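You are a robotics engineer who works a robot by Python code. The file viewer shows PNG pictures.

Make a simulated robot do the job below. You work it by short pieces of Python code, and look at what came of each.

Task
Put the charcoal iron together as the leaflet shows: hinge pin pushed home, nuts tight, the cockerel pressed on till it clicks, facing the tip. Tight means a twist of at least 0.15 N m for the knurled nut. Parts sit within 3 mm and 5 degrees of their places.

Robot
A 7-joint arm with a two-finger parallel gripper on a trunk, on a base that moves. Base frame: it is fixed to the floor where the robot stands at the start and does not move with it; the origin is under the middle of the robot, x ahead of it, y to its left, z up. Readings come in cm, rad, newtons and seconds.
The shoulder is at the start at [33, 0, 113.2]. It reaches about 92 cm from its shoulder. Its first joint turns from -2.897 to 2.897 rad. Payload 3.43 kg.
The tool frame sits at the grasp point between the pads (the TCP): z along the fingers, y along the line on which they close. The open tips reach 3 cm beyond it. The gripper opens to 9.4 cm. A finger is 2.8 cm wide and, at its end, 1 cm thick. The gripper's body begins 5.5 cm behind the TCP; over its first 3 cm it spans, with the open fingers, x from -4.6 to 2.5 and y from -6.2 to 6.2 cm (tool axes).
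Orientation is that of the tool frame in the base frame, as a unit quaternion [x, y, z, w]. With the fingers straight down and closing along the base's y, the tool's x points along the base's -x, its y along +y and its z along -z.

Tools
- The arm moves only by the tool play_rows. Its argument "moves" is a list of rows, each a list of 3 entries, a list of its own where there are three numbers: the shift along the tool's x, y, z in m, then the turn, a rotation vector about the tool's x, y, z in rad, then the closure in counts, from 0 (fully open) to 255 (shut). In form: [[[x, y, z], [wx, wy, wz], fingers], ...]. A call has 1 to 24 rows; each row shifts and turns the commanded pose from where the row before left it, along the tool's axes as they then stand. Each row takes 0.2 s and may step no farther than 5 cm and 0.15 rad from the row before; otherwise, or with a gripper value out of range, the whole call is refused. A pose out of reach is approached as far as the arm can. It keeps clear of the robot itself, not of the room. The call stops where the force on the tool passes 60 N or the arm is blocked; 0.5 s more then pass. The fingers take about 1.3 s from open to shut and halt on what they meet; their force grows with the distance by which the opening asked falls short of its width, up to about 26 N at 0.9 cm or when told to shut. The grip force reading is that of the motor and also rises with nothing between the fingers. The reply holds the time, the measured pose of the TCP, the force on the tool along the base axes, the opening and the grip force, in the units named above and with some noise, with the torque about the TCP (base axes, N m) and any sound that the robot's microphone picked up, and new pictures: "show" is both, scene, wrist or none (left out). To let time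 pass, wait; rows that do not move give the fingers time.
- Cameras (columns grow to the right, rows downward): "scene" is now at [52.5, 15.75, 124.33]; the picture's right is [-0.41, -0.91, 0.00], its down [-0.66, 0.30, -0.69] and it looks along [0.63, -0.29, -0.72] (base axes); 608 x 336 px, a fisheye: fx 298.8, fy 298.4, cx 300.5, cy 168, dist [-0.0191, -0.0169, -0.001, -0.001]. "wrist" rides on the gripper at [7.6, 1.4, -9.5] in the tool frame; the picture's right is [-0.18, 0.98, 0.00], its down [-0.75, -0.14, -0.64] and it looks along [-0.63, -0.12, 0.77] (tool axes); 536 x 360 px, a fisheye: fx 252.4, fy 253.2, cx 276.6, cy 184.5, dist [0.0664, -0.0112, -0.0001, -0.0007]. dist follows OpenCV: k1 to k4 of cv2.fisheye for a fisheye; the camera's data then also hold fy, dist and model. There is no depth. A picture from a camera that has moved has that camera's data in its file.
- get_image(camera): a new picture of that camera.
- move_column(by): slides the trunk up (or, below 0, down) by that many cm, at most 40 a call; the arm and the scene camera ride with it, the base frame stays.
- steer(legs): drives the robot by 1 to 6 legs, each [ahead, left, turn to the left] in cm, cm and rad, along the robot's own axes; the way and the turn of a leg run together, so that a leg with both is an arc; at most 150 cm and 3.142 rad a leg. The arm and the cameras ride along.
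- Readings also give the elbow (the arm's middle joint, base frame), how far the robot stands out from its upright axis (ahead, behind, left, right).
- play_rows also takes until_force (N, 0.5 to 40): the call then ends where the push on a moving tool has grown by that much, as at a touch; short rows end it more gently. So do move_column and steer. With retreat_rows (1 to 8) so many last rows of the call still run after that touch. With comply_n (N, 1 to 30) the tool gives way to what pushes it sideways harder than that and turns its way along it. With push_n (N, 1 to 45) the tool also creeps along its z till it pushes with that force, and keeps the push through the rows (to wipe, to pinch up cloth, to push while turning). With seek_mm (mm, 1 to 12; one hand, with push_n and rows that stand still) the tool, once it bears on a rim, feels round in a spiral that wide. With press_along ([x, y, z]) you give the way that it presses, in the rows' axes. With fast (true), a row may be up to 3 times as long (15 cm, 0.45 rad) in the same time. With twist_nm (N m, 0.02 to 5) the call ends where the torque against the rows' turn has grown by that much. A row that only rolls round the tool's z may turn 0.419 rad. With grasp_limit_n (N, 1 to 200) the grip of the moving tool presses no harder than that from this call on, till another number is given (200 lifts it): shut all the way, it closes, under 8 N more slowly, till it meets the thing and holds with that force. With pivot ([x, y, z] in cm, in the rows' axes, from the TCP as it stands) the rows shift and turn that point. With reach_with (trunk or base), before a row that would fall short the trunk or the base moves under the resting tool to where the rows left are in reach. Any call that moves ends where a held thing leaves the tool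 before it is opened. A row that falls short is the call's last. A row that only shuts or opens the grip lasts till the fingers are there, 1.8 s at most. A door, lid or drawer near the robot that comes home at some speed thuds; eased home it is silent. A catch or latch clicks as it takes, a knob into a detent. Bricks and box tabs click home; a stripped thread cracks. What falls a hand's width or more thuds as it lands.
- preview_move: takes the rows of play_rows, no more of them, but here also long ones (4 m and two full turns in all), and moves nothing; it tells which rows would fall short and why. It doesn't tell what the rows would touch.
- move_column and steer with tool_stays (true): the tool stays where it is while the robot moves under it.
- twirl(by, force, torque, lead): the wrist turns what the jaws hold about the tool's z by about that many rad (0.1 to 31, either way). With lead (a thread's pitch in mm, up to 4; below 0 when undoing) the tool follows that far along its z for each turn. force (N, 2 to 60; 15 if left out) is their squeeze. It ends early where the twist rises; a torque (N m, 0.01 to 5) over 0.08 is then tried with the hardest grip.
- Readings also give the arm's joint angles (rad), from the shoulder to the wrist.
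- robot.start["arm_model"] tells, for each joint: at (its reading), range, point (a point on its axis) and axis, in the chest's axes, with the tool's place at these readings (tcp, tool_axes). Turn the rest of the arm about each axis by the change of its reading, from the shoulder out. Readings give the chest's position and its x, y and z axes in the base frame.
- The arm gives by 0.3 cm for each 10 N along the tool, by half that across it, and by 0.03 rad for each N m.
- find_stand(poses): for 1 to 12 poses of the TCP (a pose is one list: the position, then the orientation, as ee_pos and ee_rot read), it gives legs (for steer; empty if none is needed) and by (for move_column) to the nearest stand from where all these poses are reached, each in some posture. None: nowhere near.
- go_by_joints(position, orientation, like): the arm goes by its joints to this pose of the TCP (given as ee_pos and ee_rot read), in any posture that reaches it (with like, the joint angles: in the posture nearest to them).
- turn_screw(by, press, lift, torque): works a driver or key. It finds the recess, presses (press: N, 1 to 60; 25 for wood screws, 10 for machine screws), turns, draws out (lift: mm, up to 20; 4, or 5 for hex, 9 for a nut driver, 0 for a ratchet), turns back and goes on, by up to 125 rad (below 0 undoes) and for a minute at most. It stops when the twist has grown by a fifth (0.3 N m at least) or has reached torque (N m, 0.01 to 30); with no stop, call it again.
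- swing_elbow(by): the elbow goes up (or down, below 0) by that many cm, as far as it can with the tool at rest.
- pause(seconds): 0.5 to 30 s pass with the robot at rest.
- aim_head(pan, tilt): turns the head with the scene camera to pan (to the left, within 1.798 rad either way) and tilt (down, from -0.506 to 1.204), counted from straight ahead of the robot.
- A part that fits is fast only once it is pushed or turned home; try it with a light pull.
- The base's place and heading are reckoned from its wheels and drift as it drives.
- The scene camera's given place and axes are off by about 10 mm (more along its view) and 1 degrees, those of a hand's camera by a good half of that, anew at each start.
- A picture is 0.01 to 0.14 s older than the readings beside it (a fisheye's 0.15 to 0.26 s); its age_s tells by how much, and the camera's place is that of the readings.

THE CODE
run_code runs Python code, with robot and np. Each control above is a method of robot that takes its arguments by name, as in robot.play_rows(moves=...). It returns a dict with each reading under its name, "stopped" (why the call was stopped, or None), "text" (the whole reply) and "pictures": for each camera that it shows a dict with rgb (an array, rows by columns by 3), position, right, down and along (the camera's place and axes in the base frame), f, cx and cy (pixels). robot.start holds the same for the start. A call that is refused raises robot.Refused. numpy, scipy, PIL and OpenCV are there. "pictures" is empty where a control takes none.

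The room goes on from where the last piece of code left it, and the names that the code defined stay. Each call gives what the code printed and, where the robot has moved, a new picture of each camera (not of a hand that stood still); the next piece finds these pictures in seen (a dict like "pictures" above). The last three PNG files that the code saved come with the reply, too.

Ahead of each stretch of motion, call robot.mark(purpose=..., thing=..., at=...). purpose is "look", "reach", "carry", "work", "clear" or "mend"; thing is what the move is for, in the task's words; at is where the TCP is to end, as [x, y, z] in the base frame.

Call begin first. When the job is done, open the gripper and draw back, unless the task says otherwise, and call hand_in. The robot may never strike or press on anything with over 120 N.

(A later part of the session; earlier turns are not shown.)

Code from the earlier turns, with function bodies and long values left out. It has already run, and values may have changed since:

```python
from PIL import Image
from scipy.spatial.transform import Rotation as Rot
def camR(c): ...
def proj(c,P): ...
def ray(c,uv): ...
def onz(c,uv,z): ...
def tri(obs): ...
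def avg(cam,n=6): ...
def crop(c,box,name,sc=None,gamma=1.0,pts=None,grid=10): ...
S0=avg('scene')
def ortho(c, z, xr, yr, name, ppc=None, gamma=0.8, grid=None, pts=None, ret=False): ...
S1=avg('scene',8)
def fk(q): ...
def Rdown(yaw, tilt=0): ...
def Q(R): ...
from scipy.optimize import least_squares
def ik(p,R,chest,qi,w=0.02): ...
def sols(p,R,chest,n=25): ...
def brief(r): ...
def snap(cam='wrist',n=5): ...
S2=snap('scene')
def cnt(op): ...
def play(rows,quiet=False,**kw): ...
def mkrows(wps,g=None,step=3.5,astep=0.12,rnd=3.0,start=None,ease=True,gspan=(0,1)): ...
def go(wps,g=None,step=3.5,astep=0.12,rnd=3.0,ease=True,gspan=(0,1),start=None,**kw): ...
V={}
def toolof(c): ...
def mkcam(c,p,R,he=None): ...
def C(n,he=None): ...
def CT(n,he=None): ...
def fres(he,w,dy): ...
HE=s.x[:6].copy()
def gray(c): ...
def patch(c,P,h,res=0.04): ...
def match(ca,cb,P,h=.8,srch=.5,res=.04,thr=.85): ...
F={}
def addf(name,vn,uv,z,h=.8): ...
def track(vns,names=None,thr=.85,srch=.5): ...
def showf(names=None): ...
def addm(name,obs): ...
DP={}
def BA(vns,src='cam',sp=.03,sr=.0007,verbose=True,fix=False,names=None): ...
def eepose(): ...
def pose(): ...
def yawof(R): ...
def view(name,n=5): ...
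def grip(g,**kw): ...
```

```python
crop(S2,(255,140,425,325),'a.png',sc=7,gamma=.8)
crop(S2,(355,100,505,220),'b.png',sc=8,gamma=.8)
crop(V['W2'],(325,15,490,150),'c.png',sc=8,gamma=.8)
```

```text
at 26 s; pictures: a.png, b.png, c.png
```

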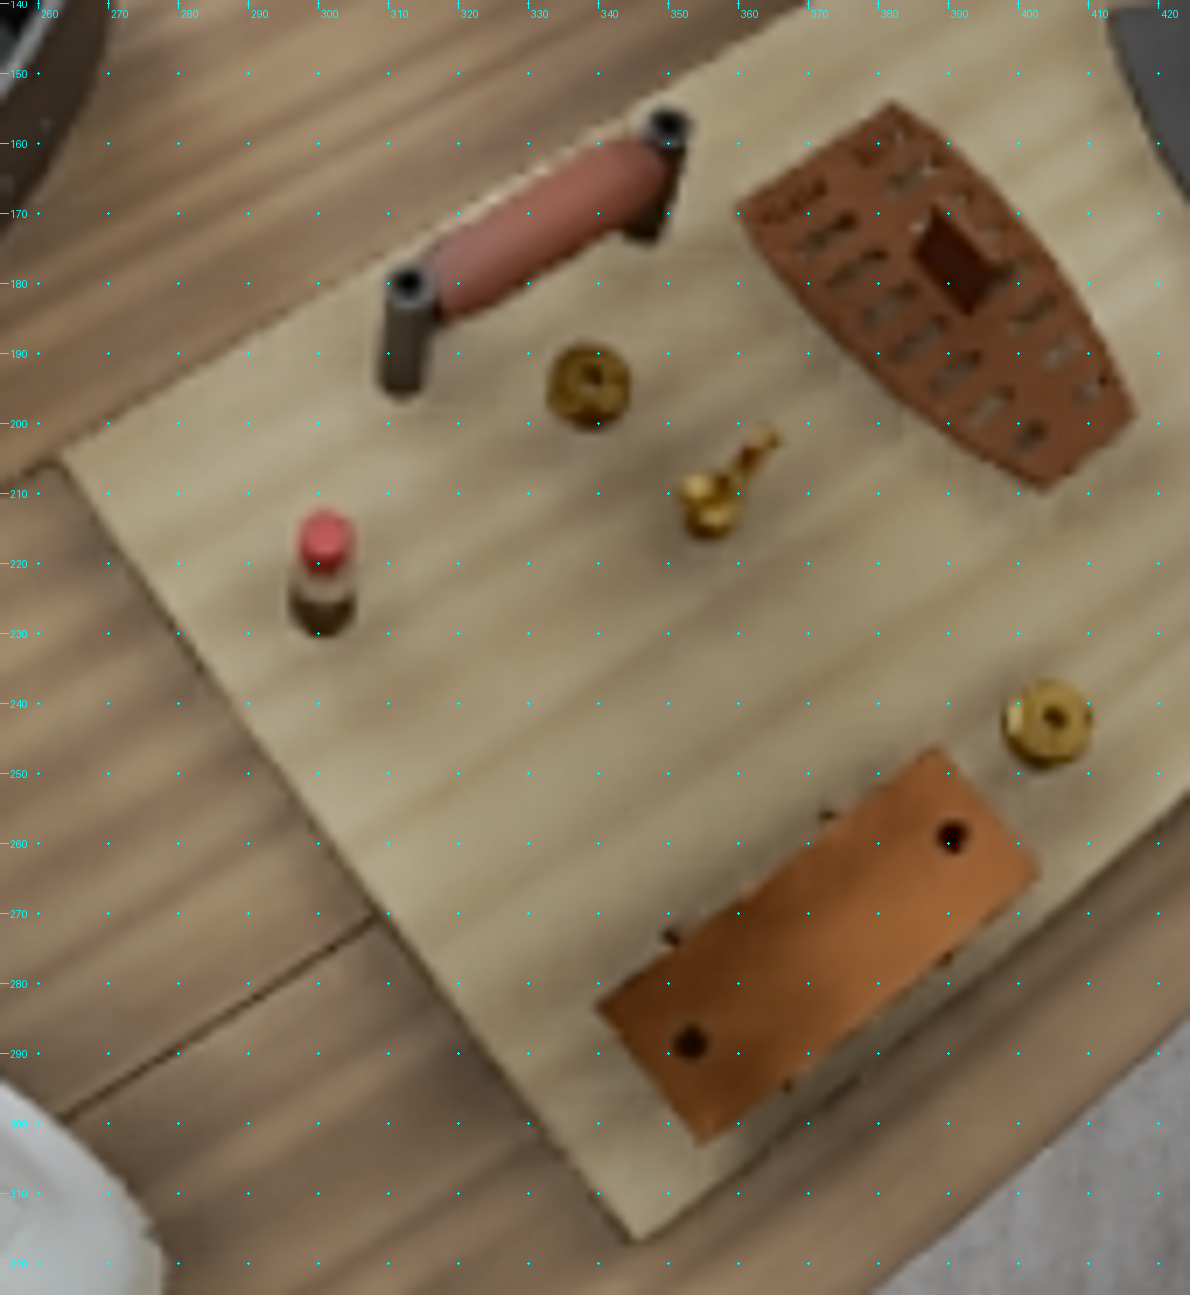

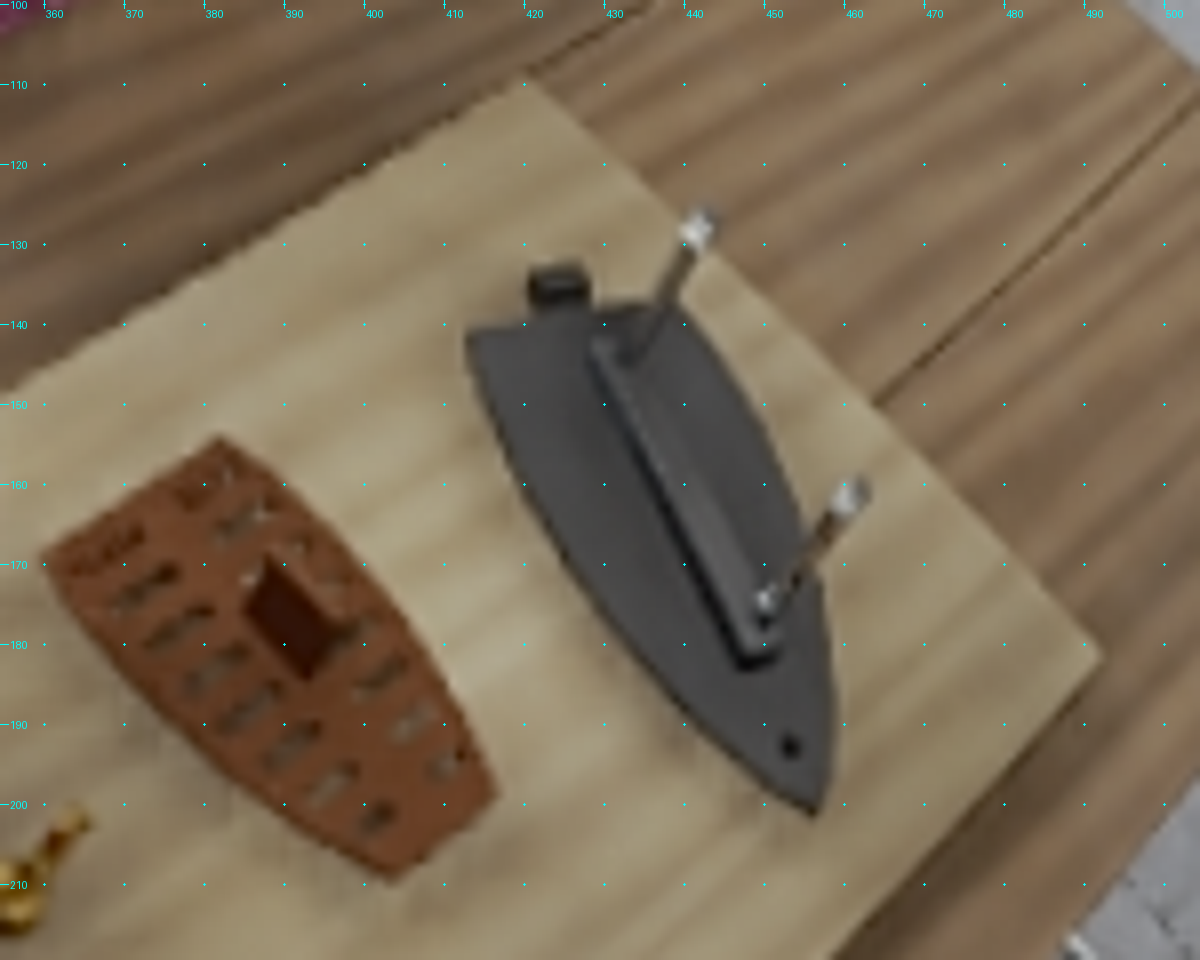

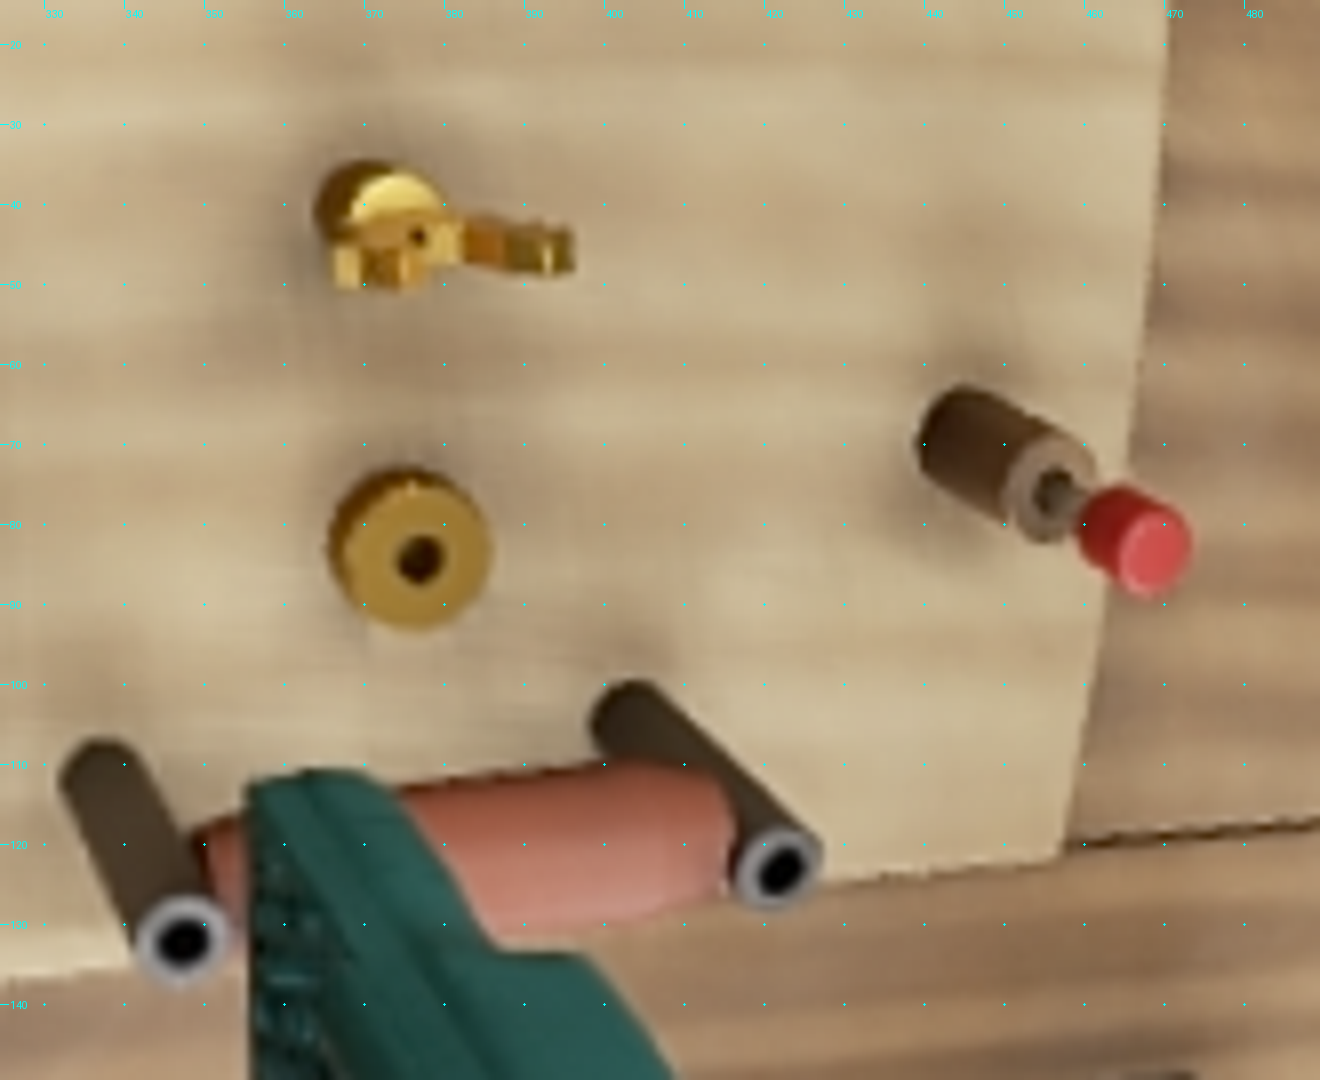

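```python
from scipy.sparse import lil_matrix
V['S0']=S0;V['S2']=S2
def vcam(k,he,d,src='cam'):
    c=V[k]
    if k[0]=='S':
        e=dict(c);e['position']=c['position']+d[:3];e['right'],e['down'],e['along']=(Rot.from_rotvec(d[3:]).as_matrix()@camR(c)).T;return e
    p,R=toolof(c) if src=='cam' else c['ee']
    return mkcam(c,p+d[:3],Rot.from_rotvec(d[3:]).as_matrix()@R,he)
def C(k): return vcam(k,HE,DP.get(k,np.zeros(6)))
def BA(vns,src='cam',sp=.03,sr=.0007,verbose=True,commit=False):
    global HE
    fs=[n for n in F if sum(k in vns for k in F[n]['obs'])>1]
    idx={k:[i for i,n in enumerate(fs) if k in F[n]['obs']] for k in vns}
    ob={k:np.array([F[fs[i]]['obs'][k] for i in idx[k]]) for k in vns}
    nv=len(vns);sig=np.array([[3,3,3,.03,.03,.03] if k[0]=='S' else [sp]*3+[sr]*3 for k in vns])
    def f(x,split=False):
        he=x[:6];d=x[8:8+6*nv].reshape(-1,6);P=x[8+6*nv:].reshape(-1,3);o=[]
        for j,k in enumerate(vns):
            if idx[k]: o.append((proj(vcam(k,he,d[j],src),P[idx[k]])-ob[k]).ravel()/.3)
        o=np.concatenate(o)
        if split: return o
        return np.r_[o,fres(he,x[6],x[7])/.6,he[:3]/.4,he[3:]/.007,(x[6]-1.35)/.1,x[7]/.05,(d/sig).ravel()]
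    s=least_squares(f,np.r_[HE,1.35,0,np.ravel([DP.get(k,np.zeros(6)) for k in vns]),np.ravel([F[n]['P'] for n in fs])],loss='soft_l1',f_scale=2,x_scale='jac',max_nfev=40)
    x=s.x
    print(src,'cost',round(s.cost,1),'rms',round(.3*np.sqrt(np.mean(f(x,1)**2)),2),'he',x[:3],x[3:6]*1000,x[6:8])
    if verbose:
        for j,k in enumerate(vns): print('   ',k,x[8+6*j:11+6*j],1000*x[11+6*j:14+6*j])
    if commit:
        HE=x[:6].copy()
        for j,k in enumerate(vns): DP[k]=x[8+6*j:14+6*j].copy()
        for n,P in zip(fs,x[8+6*nv:].reshape(-1,3)): F[n]['P']=P.copy()
def add(name,**obs):
    if name not in F: F[name]={'ref':None,'obs':{}}
    F[name]['obs'].update({k:np.array(u,float) for k,u in obs.items()})
    if len(F[name]['obs'])>1: F[name]['P']=tri([(C(k),u) for k,u in F[name]['obs'].items()])[0]
for i in range(9): F['slot%d'%i]['P'][2]=82.1
track(['g2'],['slot%d'%i for i in range(6)],thr=.8)
add('iFL',b1=(168.2,136.6),S2=(249.2,126.8),S0=(230.7,88.6));add('iFR',b1=(196.7,115.8),S2=(261.7,137),S0=(238.8,96.7))
add('tip',b1=(156,96.2),S2=(269.3,122),S0=(251,87));add('postT',b1=(164.6,120.6),S2=(261.3,121.6),S0=(241,83))
add('iRL',W2=(485,203.3),g1b=(515.3,256),S2=(198.3,159.6),S0=(172.6,108.8));add('iRR',W2=(491.6,173.8),g1b=(528.8,229.3),S2=(218.6,180.2),S0=(182.6,124.5))
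add('oRR',W2=(494.2,171.3),g1b=(532.2,226),S2=(217.8,183.8),S0=(181,127.5));add('bRR',W2=(473,148.6),g1b=(507.5,193.3),S2=(225,197.5),S0=(189,151))
for i,(a,b,c_) in enumerate(zip([(470,157.7),(458.5,161),(446.5,166),(434.2,171.5)],[(505,207.3),(492,212),(477.8,218.4),(463.3,225)],[(196.7,140),(207.5,135.6),(217.3,130.6),(226.2,125)])): add('nv%d'%i,W2=a,g1b=b,S0=c_)
add('fv1',W2=(465.3,193),S2=(207.8,164),S0=(183.3,119));add('fv2',W2=(455,197.3),b1=(213.6,177.7),S2=(215.5,157),S0=(192.7,114.6));add('fv3',b1=(203.5,165.6),S2=(223.5,151.3),S0=(202,111));add('fv5',b1=(186,136.4),S2=(241.3,141.2),S0=(221.8,104.8))
add('handleL',b1=(338.2,41.4),g1b=(466.6,189.6),W2=(421.8,123),S2=(312.7,179.8),S0=(275.2,134));F['handleL']['ref']=None
add('handleR',S2=(350,157.5),S0=(323.2,121),g1b=(367.2,206.3))
add('pinT',b1=(395.7,91.7),W2=(468.6,83.1),S2=(301.2,215.7),S0=(250,163.5))
add('shL',b1=(495.4,54),W1=(412.3,78.3),S2=(353.1,288.6),S0=(292.6,259.6));add('shR',W1=(375.6,81),S2=(390.6,259),S0=(351,235.3))
add('bcNL',b1=(505,76.7),W1=(425,61.7),S2=(345.7,316.8),S0=(276,295));add('bcNR',W1=(219.6,90),S2=(492.3,181.5),S0=(499.5,182))
add('bcFL',W2=(457,121.6),S2=(263,204.7))
add('gFL',S2=(416.7,198.7),S0=(399,180),g2=(208.5,20.6));add('gFR',S2=(403.5,210),S0=(381.2,188.2),g2=(295.5,1.2));add('gRL',S2=(382,153.7),S0=(366.3,132.5));add('gRR',S2=(359.3,168.9),S0=(336.4,141.8))
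del F['nutA'];add('nutA',W2=(377,84.3),S2=(339,193.3),S0=(305.9,159.2));add('nutB',W1=(355.7,86),S2=(405.2,242),S0=(374.3,221.2))
del F['lidhole'];add('lidhole',W1=(280,100),S2=(453.2,192.8),S0=(447.5,182))
VN=['W1','W2','g1b','g2','b1','S0','S2']
BA(VN,commit=True);BA(VN,commit=True);BA(VN,'ee');showf()
```

```text
cam cost 83.0 rms 0.2 he [ 0.06 -0.02 -0.51] [-0.08 -0.55 -0.38] [1.36 0.07]
    W1 [ 0. -0.  0.] [-0.03 -0.16 -0.44]
    W2 [-0.01  0.03  0.06] [0.61 0.08 3.69]
    g1b [-0.01 -0.   -0.13] [-0.5   0.23 -1.48]
    g2 [ 0.04 -0.01  0.01] [-0.03 -0.08  0.1 ]
    b1 [-0.01 -0.01  0.  ] [ 0.09  0.1  -0.13]
    S0 [ 0.52 -1.28 -1.1 ] [-1.2  24.66  2.96]
    S2 [-0.24 -1.18 -1.55] [ 0.09 18.56  6.76]
cam cost 83.0 rms 0.2 he [ 0.06 -0.02 -0.51] [-0.08 -0.55 -0.38] [1.36 0.07]
    W1 [ 0. -0.  0.] [-0.03 -0.16 -0.44]
    W2 [-0.01  0.03  0.06] [0.61 0.08 3.69]
    g1b [-0.01 -0.   -0.13] [-0.5   0.23 -1.48]
    g2 [ 0.04 -0.01  0.01] [-0.03 -0.08  0.1 ]
    b1 [-0.01 -0.01  0.  ] [ 0.09  0.1  -0.13]
    S0 [ 0.52 -1.28 -1.1 ] [-1.2  24.66  2.96]
    S2 [-0.24 -1.18 -1.55] [ 0.09 18.56  6.76]
ee cost 94.7 rms 0.2 he [ 0.02 -0.07 -0.47] [-2.51 -0.19 -2.02] [1.35 0.05]
    W1 [0.01 0.01 0.  ] [ 0.1  -0.28 -0.05]
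    W2 [-0.07  0.01  0.07] [0.82 0.25 3.02]
    g1b [ 0.04 -0.14 -0.03] [-1.37  0.23 -2.77]
    g2 [ 0.03  0.08 -0.02] [ 0.1  -0.15 -0.01]
    b1 [-0.03 -0.01 -0.  ] [ 0.11  0.26 -0.09]
    S0 [ 0.69 -1.3  -1.09] [-1.24 26.18  2.34]
    S2 [-0.1  -1.15 -1.68] [-1.52 19.21  6.32]
slot0 [ 78.97 -16.75  82.04] g1b(-0.1,-0.1) W2(-0.3,0.3) W1(0.2,-0.1) g2(-0.1,0.1)
slot1 [ 78.96 -13.69  82.05] g1b(-0.1,0.0) W1(0.0,-0.0)
slot2 [ 80.5  -16.94  82.17] g1b(0.2,-0.2) W2(0.0,-0.1) W1(-0.1,0.1) g2(-0.0,0.1)
slot3 [ 80.52 -13.51  82.17] g1b(-0.0,-0.2) W2(-0.1,0.0) W1(-0.0,0.0) g2(0.3,0.1)
slot4 [ 82.11 -17.16  82.09] g1b(0.0,-0.3) W2(0.0,0.1) W1(-0.0,0.0) g2(-0.0,0.1)
slot5 [ 82.11 -13.31  82.1 ] g1b(-0.1,-0.2) W2(-0.1,0.1) W1(0.0,-0.0) g2(0.2,0.2)
slot6 [ 83.71 -17.31  82.15] g1b(-0.2,-0.1) W2(0.1,0.1) W1(0.0,-0.0)
slot7 [ 83.71 -13.14  82.17] g1b(0.2,0.0) W2(-0.1,-0.0) W1(-0.0,0.0)
slot8 [ 85.3  -13.12  82.23] g1b(0.2,0.3) W1(-0.0,-0.0) W2(-0.1,-0.1)
handleL [92.72  1.31 87.25] g1b(-0.3,-0.1) W2(0.4,0.4) b1(-0.1,-0.0) S2(0.2,0.2) S0(-0.0,0.1)
handleR [92.71 -8.67 87.17] W2(0.1,0.2) W1(0.1,0.1) g1b(-0.1,-0.4) S2(0.0,-0.1) S0(0.2,0.1)
bcFR [ 97.02 -41.25  80.91] g1b(0.7,0.9) W1(-0.1,-0.1) W2(-0.4,-0.6)
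gFL [ 77.25 -17.47  81.77] W2(-0.7,0.1) W1(0.4,0.6) g1b(-0.6,0.3) S2(-0.1,0.4) S0(0.2,0.4) g2(-0.1,-0.2)
gFR [ 77.22 -12.98  81.76] W2(0.3,-0.2) W1(-0.2,0.1) g1b(0.4,-0.3) S2(0.3,-0.1) S0(-0.6,0.0) g2(-0.9,-0.3)
gRL [ 91.34 -18.99  81.91] W2(-0.0,0.1) W1(0.1,0.2) S2(-0.1,0.0) S0(0.3,0.2)
gRR [ 91.23 -11.34  81.97] W2(0.2,0.0) W1(-0.0,0.1) S2(0.0,0.0) S0(0.1,0.1)
iFL [112.82   5.01  86.9 ] b1(0.2,-0.6) S2(0.1,-0.0) S0(-0.4,-0.1)
iFR [108.51   4.1   86.84] b1(-0.1,0.4) S2(0.2,0.0) S0(-0.0,0.1)
tip [111.62   0.32  86.65] b1(0.6,-0.6) S2(-0.2,-0.2) S0(0.0,-0.1)
postT [111.     2.64  88.78] b1(0.0,-0.1) S2(-0.2,0.3) S0(0.2,-0.3)
iRL [111.22  19.16  86.95] W2(0.2,-0.2) g1b(-0.5,0.2) S2(0.2,0.4) S0(-0.2,-0.3)
iRR [103.9   17.53  86.96] W2(0.2,0.2) g1b(0.0,0.2) S2(0.1,-0.0) S0(0.1,0.3)
oRR [103.39  18.02  86.84] W2(0.2,-0.5) g1b(-0.1,-0.2) S2(0.0,-0.5) S0(-0.2,-0.1)
bRR [103.35  17.92  80.07] W2(0.2,-0.0) g1b(-0.1,0.4) S2(0.0,0.1) S0(0.1,0.2)
nv0 [103.43  15.58  82.42] W2(0.1,-0.1) g1b(-0.2,-0.1) S0(-0.0,-0.1)
nv1 [103.77  13.06  82.44] W2(0.1,-0.2) g1b(-0.1,-0.0) S0(-0.0,-0.1)
nv2 [104.53  10.68  82.41] W2(0.0,-0.2) g1b(-0.1,-0.1) S0(-0.1,-0.2)
nv3 [105.44   8.38  82.38] W2(0.2,0.1) g1b(-0.1,0.2) S0(0.1,0.2)
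fv1 [112.33  17.48  82.47] W2(0.2,-0.0) S2(-0.0,-0.2) S0(0.1,0.2)
fv2 [112.95  15.03  82.54] W2(0.0,-0.0) b1(0.0,0.1) S2(0.0,-0.0) S0(0.0,0.0)
fv3 [113.36  12.63  82.48] b1(0.1,0.2) S2(0.0,-0.1) S0(0.1,0.0)
fv5 [113.37   7.57  82.61] b1(-0.2,0.7) S2(0.1,0.0) S0(0.2,0.1)
pinT [87.72  7.77 86.95] b1(0.2,-0.2) W2(-0.0,-0.1) S2(-0.3,0.0) S0(0.1,-0.1)
shL [70.62  7.35 82.61] b1(0.1,0.2) W1(-0.1,-0.1) S2(-0.0,0.0) S0(-0.0,-0.1)
shR [70.62 -2.61 82.63] W1(0.0,0.2) S2(0.2,0.0) S0(-0.1,0.3)
bcNL [66.89 11.63 81.03] b1(0.0,0.0) W1(-0.1,-0.0) S2(0.0,0.1) S0(-0.1,-0.1)
bcNR [ 66.97 -41.11  80.73] W1(-0.0,-0.8) S2(-0.2,-0.3) S0(-0.1,-0.4)
bcFL [96.54 11.67 81.14] W2(0.0,-0.4) S2(-0.1,-0.2)
nutA [88.85 -3.26 82.36] W2(0.1,0.1) S2(0.1,0.0) S0(0.0,0.0)
nutB [71.42 -7.68 82.36] W1(-0.0,0.0) S2(-0.1,0.2) S0(0.2,-0.1)
lidhole [ 72.42 -26.72  81.94] W1(-0.0,-0.0) S2(0.1,0.0) S0(-0.1,-0.0)
at 26 s; pictures: none, as the robot has not moved
```

```python
def meanpose(c):
    a=toolof(c);b=c['ee'];return (a[0]+b[0])/2,Rot.from_matrix(np.array([a[1],b[1]])).mean().as_matrix()
def vcam(k,he,d,src='mean'):
    c=V[k]
    if k[0]=='S':
        e=dict(c);e['position']=c['position']+d[:3];e['right'],e['down'],e['along']=(Rot.from_rotvec(d[3:]).as_matrix()@camR(c)).T;return e
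    if 'mp' not in c: c['mp']=meanpose(c)
    p,R=c['mp'] if src=='mean' else toolof(c) if src=='cam' else c['ee']
    return mkcam(c,p+d[:3],Rot.from_rotvec(d[3:]).as_matrix()@R,he)
def TP(k):
    d=DP.get(k,np.zeros(6));p,R=meanpose(V[k]);return p+d[:3],Rot.from_rotvec(d[3:]).as_matrix()@R
def pose():
    c=dict(robot.get_image(camera='wrist')['pictures']['wrist']);c['ee']=eepose();return meanpose(c)
BA(VN,'cam',.07,.002,False);BA(VN,'ee',.07,.002,False)
BA(VN,'mean',.07,.002,commit=True);showf(['slot2','slot5','iFL','iFR','iRL','iRR','postT','tip','handleL','handleR','bcNL','bcFR'])
def CH(k):
    # camera in a 'hand' frame: x = tool x, y = -tool y, z = -tool z
    return mkcam(V[k],np.zeros(3),Rdown(0))
zg=F['slot2']['P'][2]-TP('g2')[0][2];print(zg)
ortho(CH('b1'),zg,(-8,9),(-6,6),'a.png',ppc=60)
def inframe(c,o,yaw):
    R=Rot.from_euler('z',-yaw,degrees=True).as_matrix();d=dict(c);d['position']=R@(c['position']-np.r_[o[0],o[1],0])
    for k in ('right','down','along'): d[k]=R@c[k]
    return d
BO=np.array([107.56,18.35]);BY=282.7
ims=[ortho(inframe(C(k),BO,BY),86.9,(-3,20),(-6,6),None,ppc=45,gamma=.6,ret=True) for k in ('b1','S2','W2')]
def hcat(ims,name): Image.fromarray(np.hstack([np.array(i) for i in ims])).save(name)
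hcat(ims,'b.png')
```

```text
cam cost 64.8 rms 0.19 he [ 0.07 -0.03 -0.48] [ 1.37 -1.96 -2.69] [1.36 0.06]
ee cost 67.3 rms 0.19 he [ 0.06 -0.06 -0.47] [-0.67 -1.9  -3.92] [1.36 0.06]
mean cost 64.4 rms 0.19 he [ 0.07 -0.04 -0.47] [ 0.37 -1.93 -3.26] [1.36 0.06]
    W1 [-0.01  0.01 -0.  ] [ 0.34  0.14 -0.96]
    W2 [-0.02  0.03  0.1 ] [1.02 0.96 3.71]
    g1b [ 0.03 -0.06 -0.08] [-1.89 -0.11 -2.86]
    g2 [ 0.07  0.03 -0.02] [ 0.1  -0.57  0.45]
    b1 [-0.06 -0.01  0.  ] [ 0.74  0.95 -0.29]
    S0 [ 0.56 -1.38 -1.11] [-1.13 25.25  5.03]
    S2 [-0.26 -1.21 -1.62] [-0.62 18.3   9.03]
slot2 [ 80.57 -16.98  82.16] g1b(0.1,-0.2) W2(0.1,-0.1) W1(-0.1,0.1) g2(0.0,0.1)
slot5 [ 82.17 -13.35  82.1 ] g1b(-0.1,-0.1) W2(-0.1,0.1) W1(0.0,-0.0) g2(0.2,0.1)
iFL [112.84   5.05  86.86] b1(0.2,-0.6) S2(0.1,-0.0) S0(-0.4,-0.1)
iFR [108.51   4.13  86.81] b1(-0.1,0.4) S2(0.2,0.0) S0(-0.0,0.1)
iRL [111.17  19.18  86.94] W2(0.1,-0.1) g1b(-0.4,0.2) S2(0.2,0.4) S0(-0.2,-0.3)
iRR [103.87  17.55  86.94] W2(0.1,0.2) g1b(0.1,0.2) S2(0.1,-0.0) S0(0.1,0.3)
postT [111.02   2.68  88.74] b1(-0.0,-0.0) S2(-0.2,0.3) S0(0.2,-0.3)
tip [111.64   0.35  86.62] b1(0.6,-0.5) S2(-0.2,-0.1) S0(0.0,-0.1)
handleL [92.73  1.31 87.24] g1b(-0.1,0.0) W2(0.3,0.4) b1(-0.2,0.1) S2(0.2,0.2) S0(0.0,0.1)
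handleR [92.78 -8.68 87.14] W2(-0.0,0.1) W1(0.2,0.0) g1b(-0.1,-0.3) S2(0.0,-0.1) S0(0.1,0.1)
bcNL [66.91 11.57 81.04] b1(0.0,-0.0) W1(-0.1,-0.1) S2(0.0,0.1) S0(-0.1,-0.2)
bcFR [ 97.17 -41.29  80.89] g1b(0.7,0.8) W1(-0.1,0.0) W2(-0.4,-0.7)
-3.65953365759043
at 26 s; pictures: a.png, b.png
```

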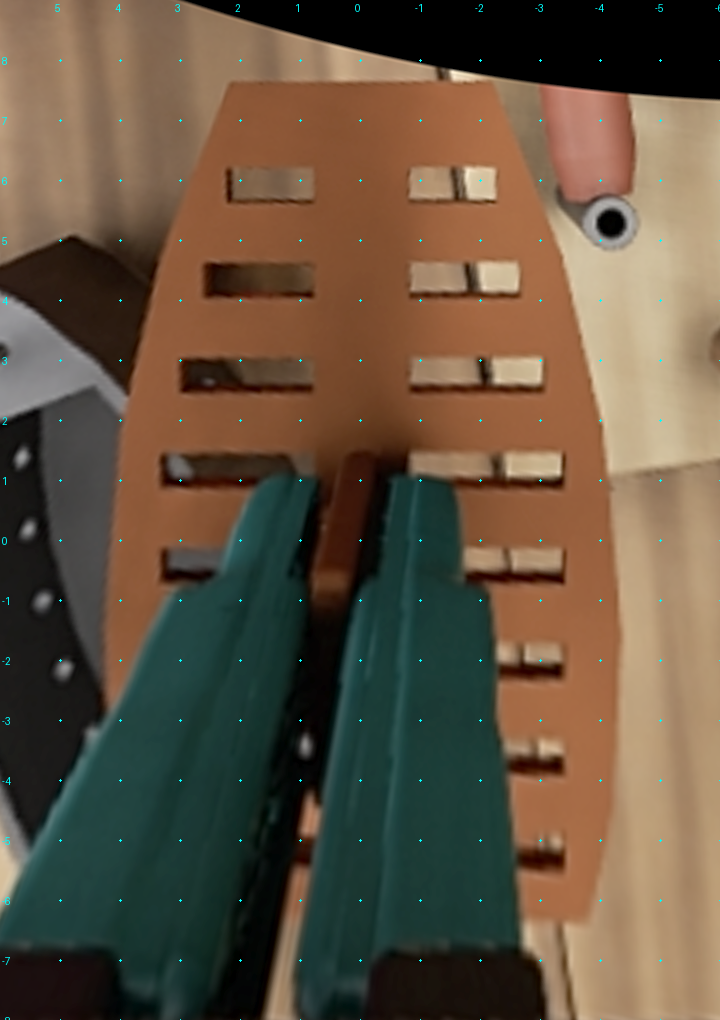

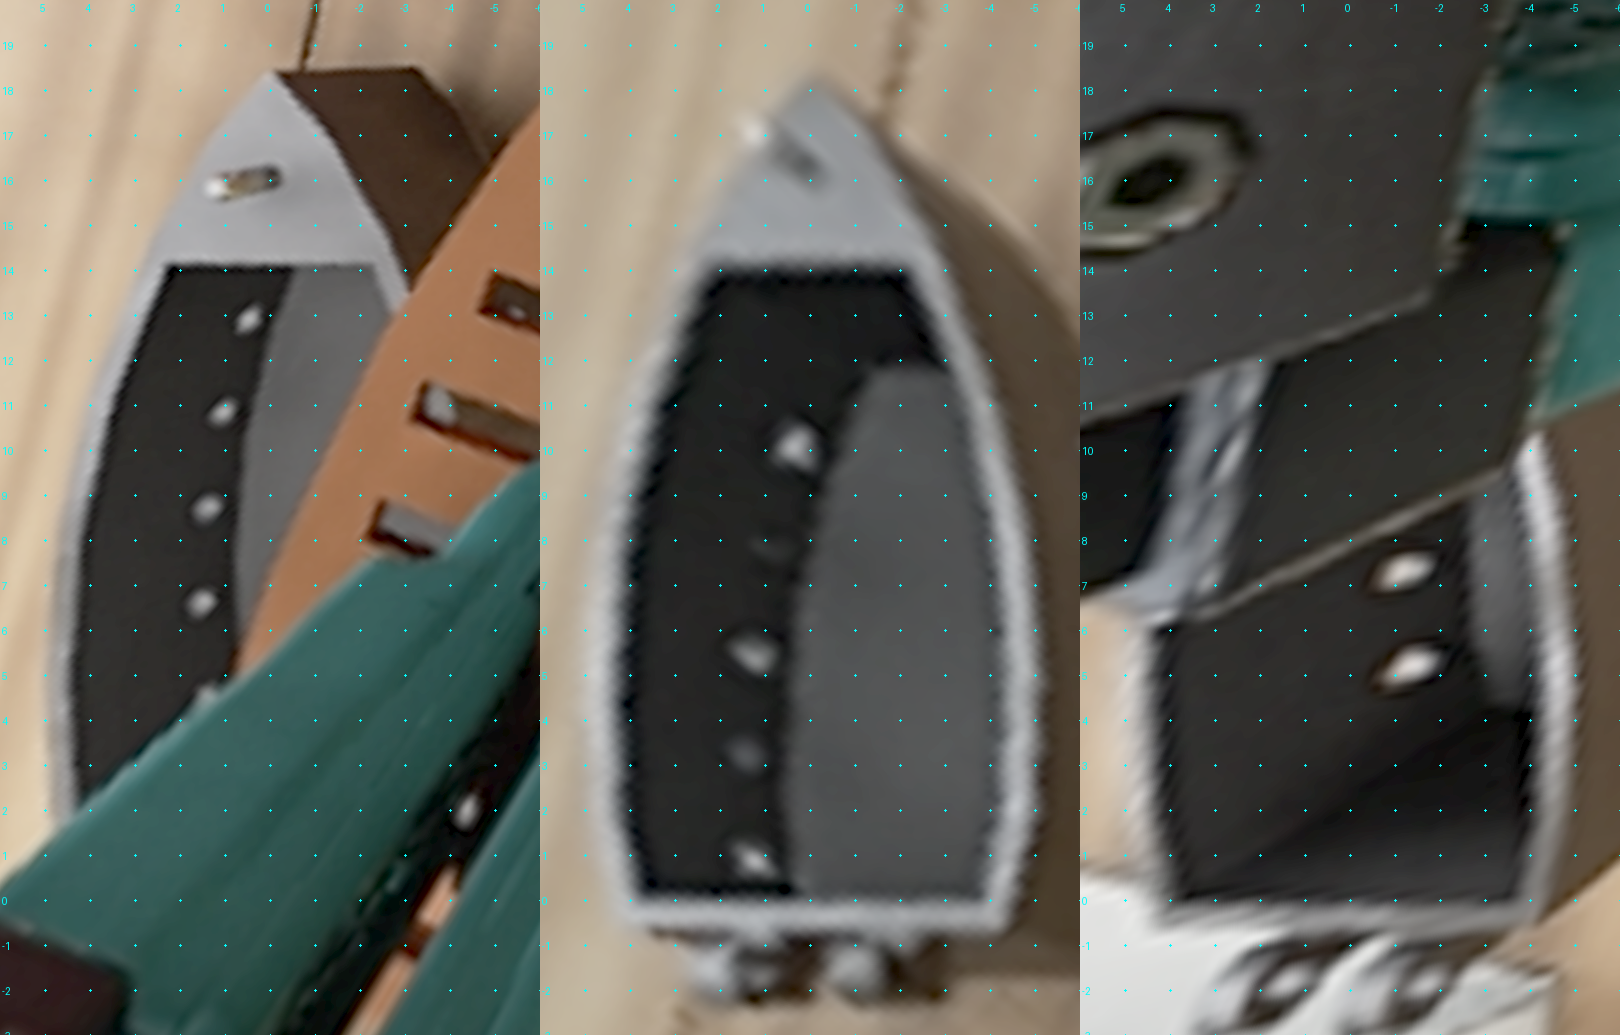

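```python
def B(u,v,z):
    a=np.radians(BY);return np.array([BO[0]+u*np.cos(a)-v*np.sin(a),BO[1]+u*np.sin(a)+v*np.cos(a),z])
def toB(P):
    a=np.radians(BY);d=np.array(P[:2])-BO;return np.array([d[0]*np.cos(a)+d[1]*np.sin(a),-d[0]*np.sin(a)+d[1]*np.cos(a),P[2]])
go([(B(6.42,0.03,96),Rdown(BY)),(B(6.42,0.03,92.8),None)],step=2.5,rnd=2)
c=view('b2');print(toB(TP('b2')[0]),yawof(TP('b2')[1]))
ims=[ortho(inframe(C('b2'),BO,BY),z,(-3,20),(-6,6),None,ppc=50,gamma=.6,ret=True) for z in (86.9,TP('b2')[0][2]+zg)]
hcat(ims,'b.png')
```

```text
{'stopped': None, 'time_s': 28.8, 'ee_pos': [108.84, 11.94, 92.85], 'ee_rot': [0.781, -0.625, 0.0, -0.001], 'ft_force': [-0.5, -0.3, -2.7], 'torque': [0.01, 0.01, -0.02], 'opening': 1.03, 'grasp_force': 26.3, 'joint angles': [0.546, 1.524, -2.04, 1.588, 1.51, -1.1, -0.719], 'elbow': [85.53, -9.07, 128.26], 'chest position': [52.42, 7.25, 131.96]}
  >> ["joints allow a turn about the tool's z of: [4.887, -2.269]"]
b2 tcp(cam) [108.63  11.89  92.78] yaw 282.76 z [0.9 4. ] ee-cam [0.21 0.05 0.07]
[ 6.54 -0.27 92.82] 282.7115263800594
at 29 s; pictures: scene, wrist, b.png
```

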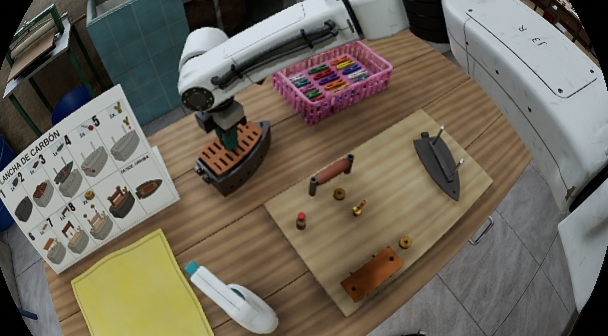

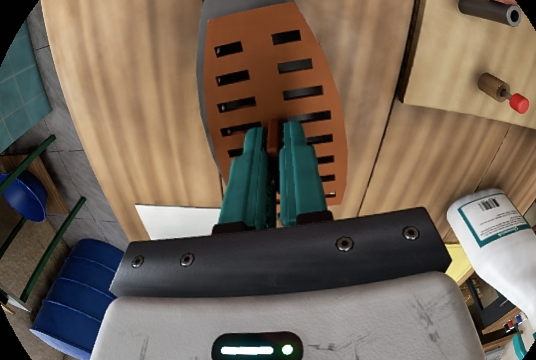

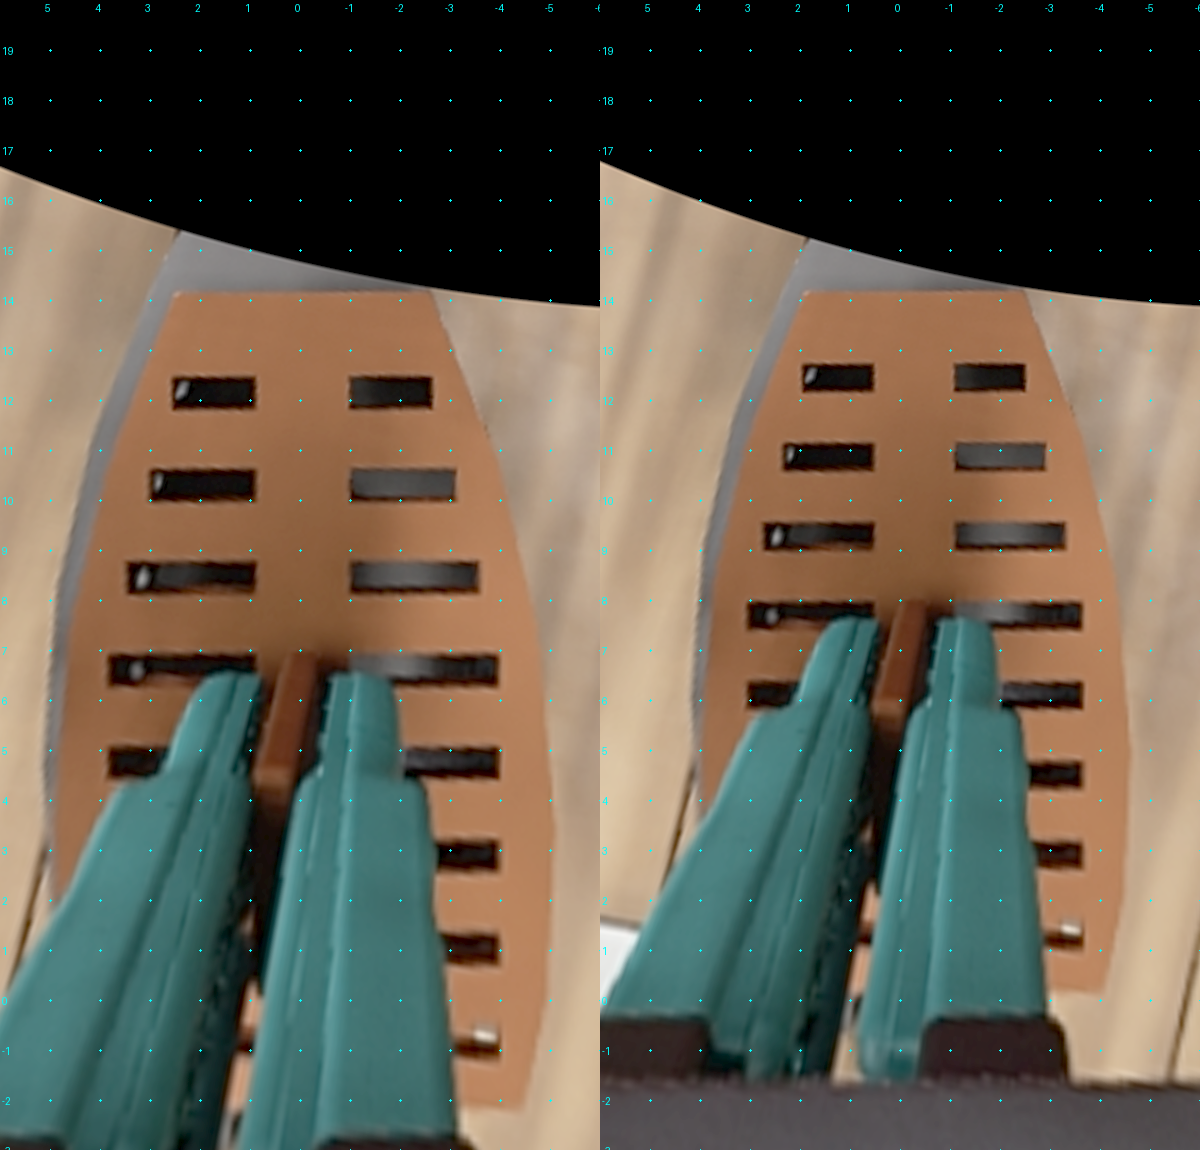

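```python
go([(B(6.42,0.07,92.2),Rdown(BY)),(B(6.42,0.07,91.2),None)],step=.6,rnd=.1,ease=False,until_force=4)
c=view('b3');print(toB(TP('b3')[0]),yawof(TP('b3')[1]))
ims=[ortho(inframe(C('b3'),BO,BY),z,(-3,17),(-6,6),None,ppc=55,gamma=.6,ret=True) for z in (86.9,)]
hcat(ims,'b.png')
```

```text
{'stopped': None, 'time_s': 29.8, 'ee_pos': [109.05, 12.28, 91.36], 'ee_rot': [0.781, -0.625, -0.002, 0.003], 'ft_force': [0.4, 0.0, -2.2], 'torque': [0.02, 0.04, 0.05], 'opening': 1.03, 'grasp_force': 26.0, 'joint angles': [0.524, 1.492, -2.049, 1.545, 1.499, -1.098, -0.73], 'elbow': [86.44, -8.31, 126.98], 'chest position': [52.43, 7.25, 131.96]}
  >> ["joints allow a turn about the tool's z of: [4.363, -2.269]"]
b3 tcp(cam) [109.04  12.2   91.26] yaw 282.75 z [-5.  -3.3] ee-cam [0.01 0.08 0.1 ]
[ 6.29  0.1  91.31] 282.70635332564734
at 30 s; pictures: scene, wrist, b.png
```

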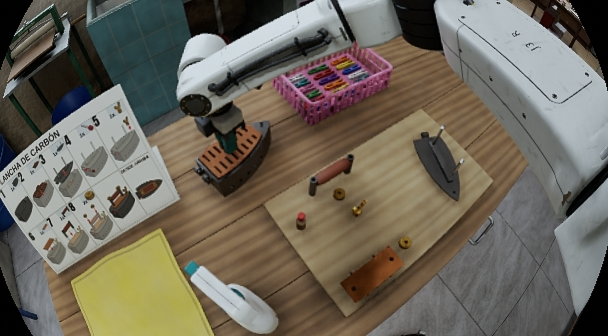

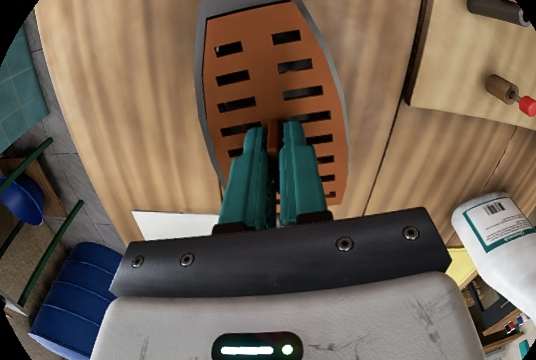

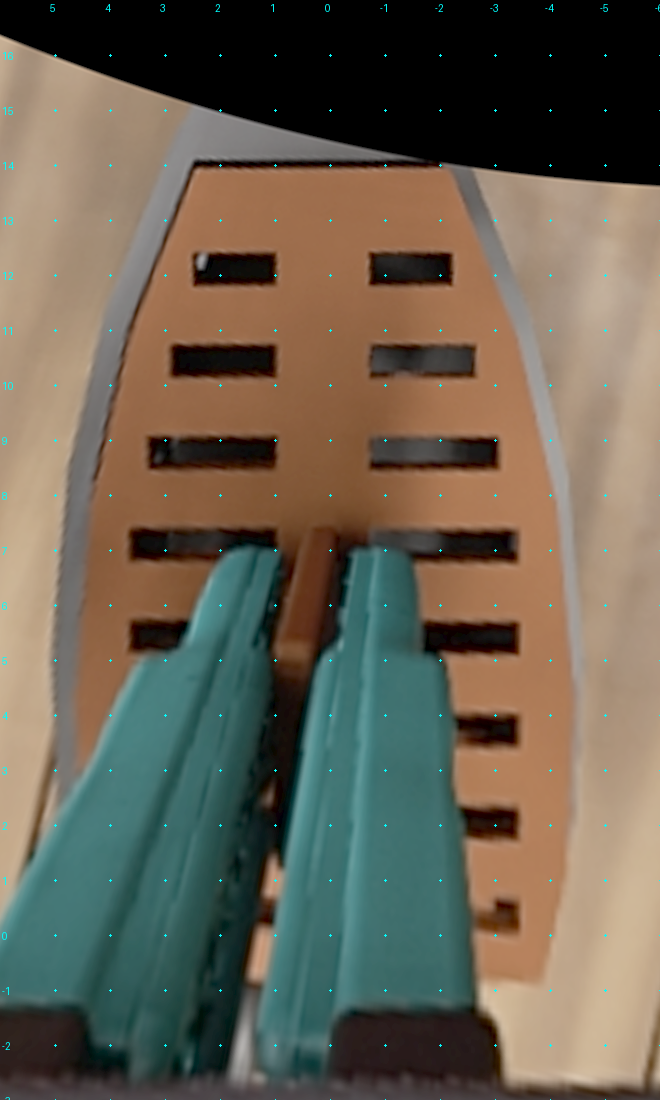

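```python
def dB(du,dv,dz): return B(du,dv,dz)-B(0,0,0)
p,R=pose()
go([(p+dB(.03,.08,-.2),None),(p+dB(.03,.08,-5.6),None)],step=.4,rnd=.05,ease=False,until_force=4)
c=view('b4');print(toB(TP('b4')[0]),yawof(TP('b4')[1]))
ims=[ortho(inframe(C('b4'),BO,BY),z,(-3,17),(-6,6),None,ppc=55,gamma=.6,ret=True) for z in (86.9,)]
hcat(ims,'b.png')
```

```text
{'stopped': None, 'time_s': 33.1, 'ee_pos': [109.14, 12.15, 85.73], 'ee_rot': [0.781, -0.625, -0.001, 0.002], 'ft_force': [-0.1, 0.0, -2.2], 'torque': [0.1, -0.03, 0.05], 'opening': 1.03, 'grasp_force': 26.5, 'joint angles': [0.482, 1.388, -2.091, 1.424, 1.445, -1.04, -0.763], 'elbow': [85.69, -6.52, 123.4], 'chest position': [52.53, 7.21, 132.1]}
  >> ["joints allow a turn about the tool's z of: [3.84, -2.094]"]
b4 tcp(cam) [109.02  12.3   85.78] yaw 282.83 z [-3.5 -3.5] ee-cam [ 0.12 -0.15 -0.05]
[ 6.31  0.14 85.76] 282.74568806214546
at 33 s; pictures: scene, wrist, b.png
```

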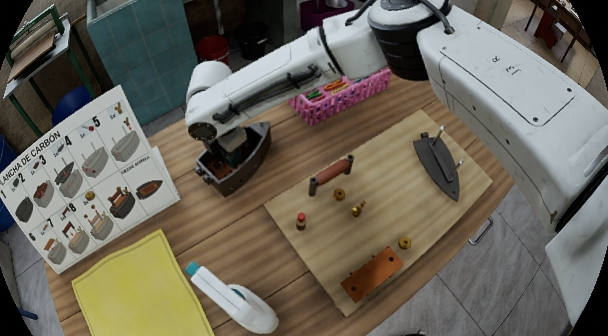

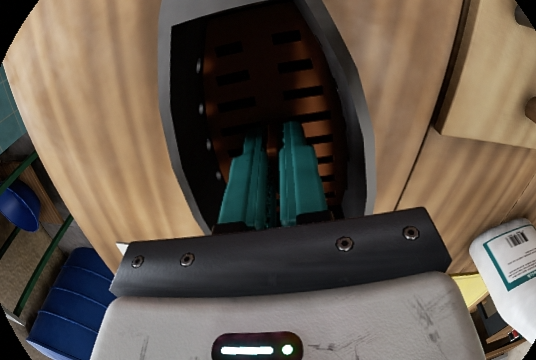

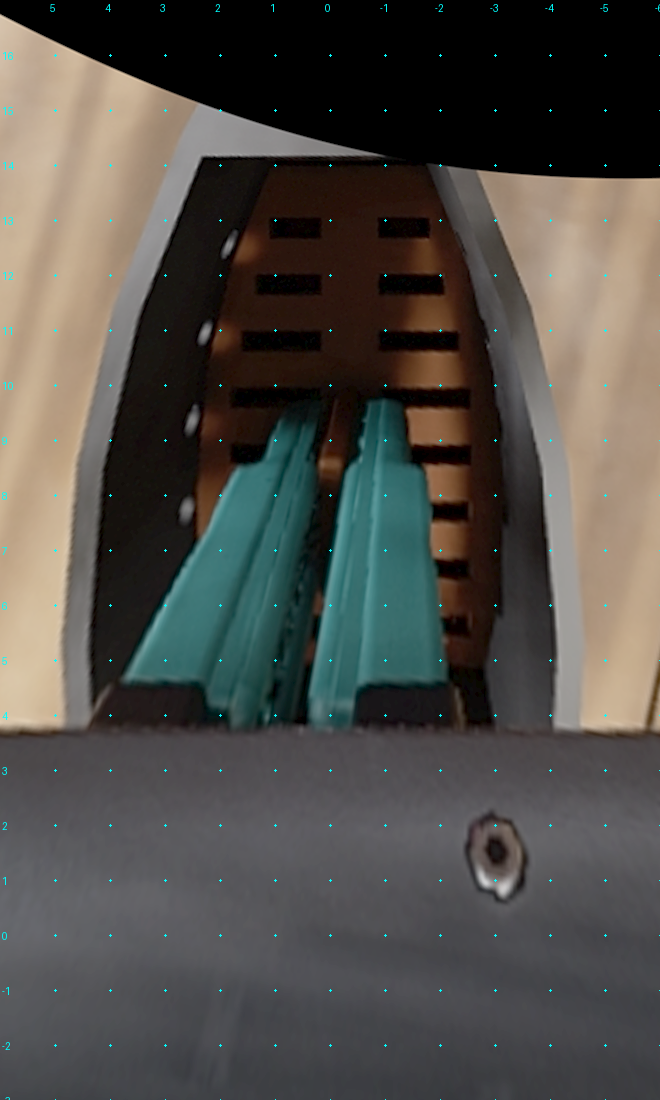

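```python
p,R=pose()
go([(p+dB(0,0,-1.2),None)],step=.15,rnd=.01,ease=False,until_force=3)
c=view('b5');print(toB(TP('b5')[0]))
crop(c,(150,0,390,240),'a.png',sc=4,gamma=.5)
```

```text
{'stopped': "stopped in row 2: the force on the tool changed by as much as was asked; the commanded pose now lies on the row's line, as far along as the tool got", 'time_s': 34.1, 'ee_pos': [109.07, 12.17, 85.69], 'ee_rot': [0.78, -0.626, -0.001, 0.002], 'ft_force': [0.0, -0.5, -2.2], 'torque': [-0.01, 0.0, 0.02], 'opening': 1.03, 'grasp_force': 26.5, 'joint angles': [0.482, 1.386, -2.089, 1.421, 1.445, -1.04, -0.766], 'elbow': [85.69, -6.52, 123.4], 'chest position': [52.52, 7.21, 132.1]}
  >> ["joints allow a turn about the tool's z of: [3.84, -2.094]", "stopped in row 2: the force on the tool changed by as much as was asked; the commanded pose now lies on the row's line, as far along as the tool got"]
b5 tcp(cam) [109.15  12.3   85.72] yaw 282.75 z [-4.5 -2.1] ee-cam [-0.08 -0.13 -0.03]
[ 6.31  0.17 85.7 ]
at 34 s; pictures: scene, wrist, a.png
```

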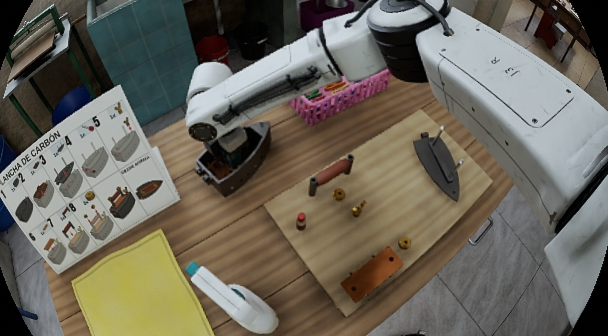

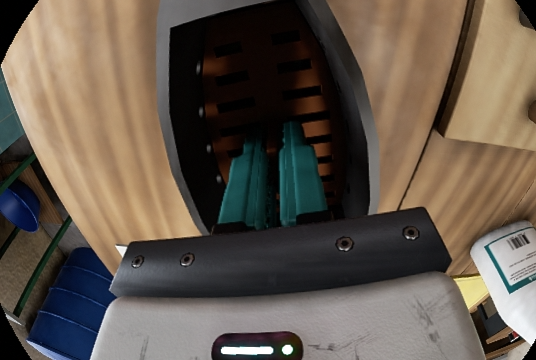

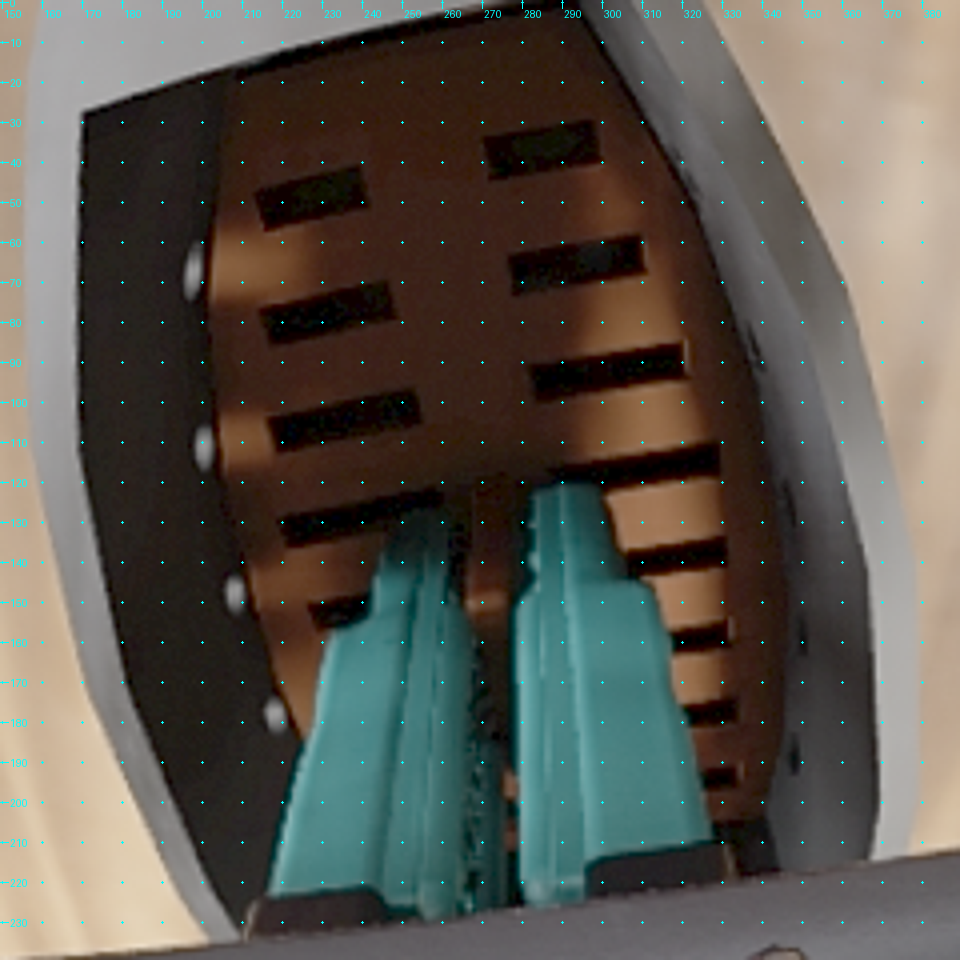

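```python
robot.mark(purpose='clear',thing='grate',at=B(10.5,0,97).tolist())
grip(cnt(3.0))
go([(B(6.35,.15,91.5),Rdown(BY)),(B(10.5,0,97),None)],g=cnt(5.0),gspan=(.45,1),step=3,rnd=2)
c=view('b6');print(toB(TP('b6')[0]))
crop(c,(190,0,370,225),'a.png',sc=5,gamma=.6)
```

```text
{'stopped': None, 'time_s': 34.9, 'ee_pos': [109.22, 12.29, 85.82], 'ee_rot': [0.78, -0.626, -0.001, 0.002], 'ft_force': [-0.5, 0.6, -0.1], 'torque': [-0.02, 0.0, 0.0], 'opening': 3.03, 'grasp_force': 0.0, 'joint angles': [0.48, 1.384, -2.089, 1.421, 1.445, -1.042, -0.763], 'elbow': [85.69, -6.52, 123.4], 'chest position': [52.52, 7.21, 132.11]}
  >> ['mean force: [0.26, -0.43, -0.08]', "joints allow a turn about the tool's z of: [3.84, -2.094]"]
{'stopped': None, 'time_s': 36.9, 'ee_pos': [109.87, 8.0, 96.83], 'ee_rot': [0.781, -0.625, -0.004, -0.001], 'ft_force': [-0.8, 0.2, -0.7], 'torque': [-0.01, 0.03, 0.02], 'opening': 5.0, 'grasp_force': 0.1, 'joint angles': [0.625, 1.56, -1.976, 1.593, 1.557, -1.162, -0.813], 'elbow': [84.41, -11.59, 130.54], 'chest position': [52.45, 7.19, 132.17]}
  >> ["joints allow a turn about the tool's z of: [3.84, -2.094]"]
b6 tcp(cam) [109.85   7.9   96.76] yaw 282.59 z [-2.4  6.3] ee-cam [0.02 0.1  0.07]
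[10.65 -0.04 96.79]
at 37 s; pictures: scene, wrist, a.png
```

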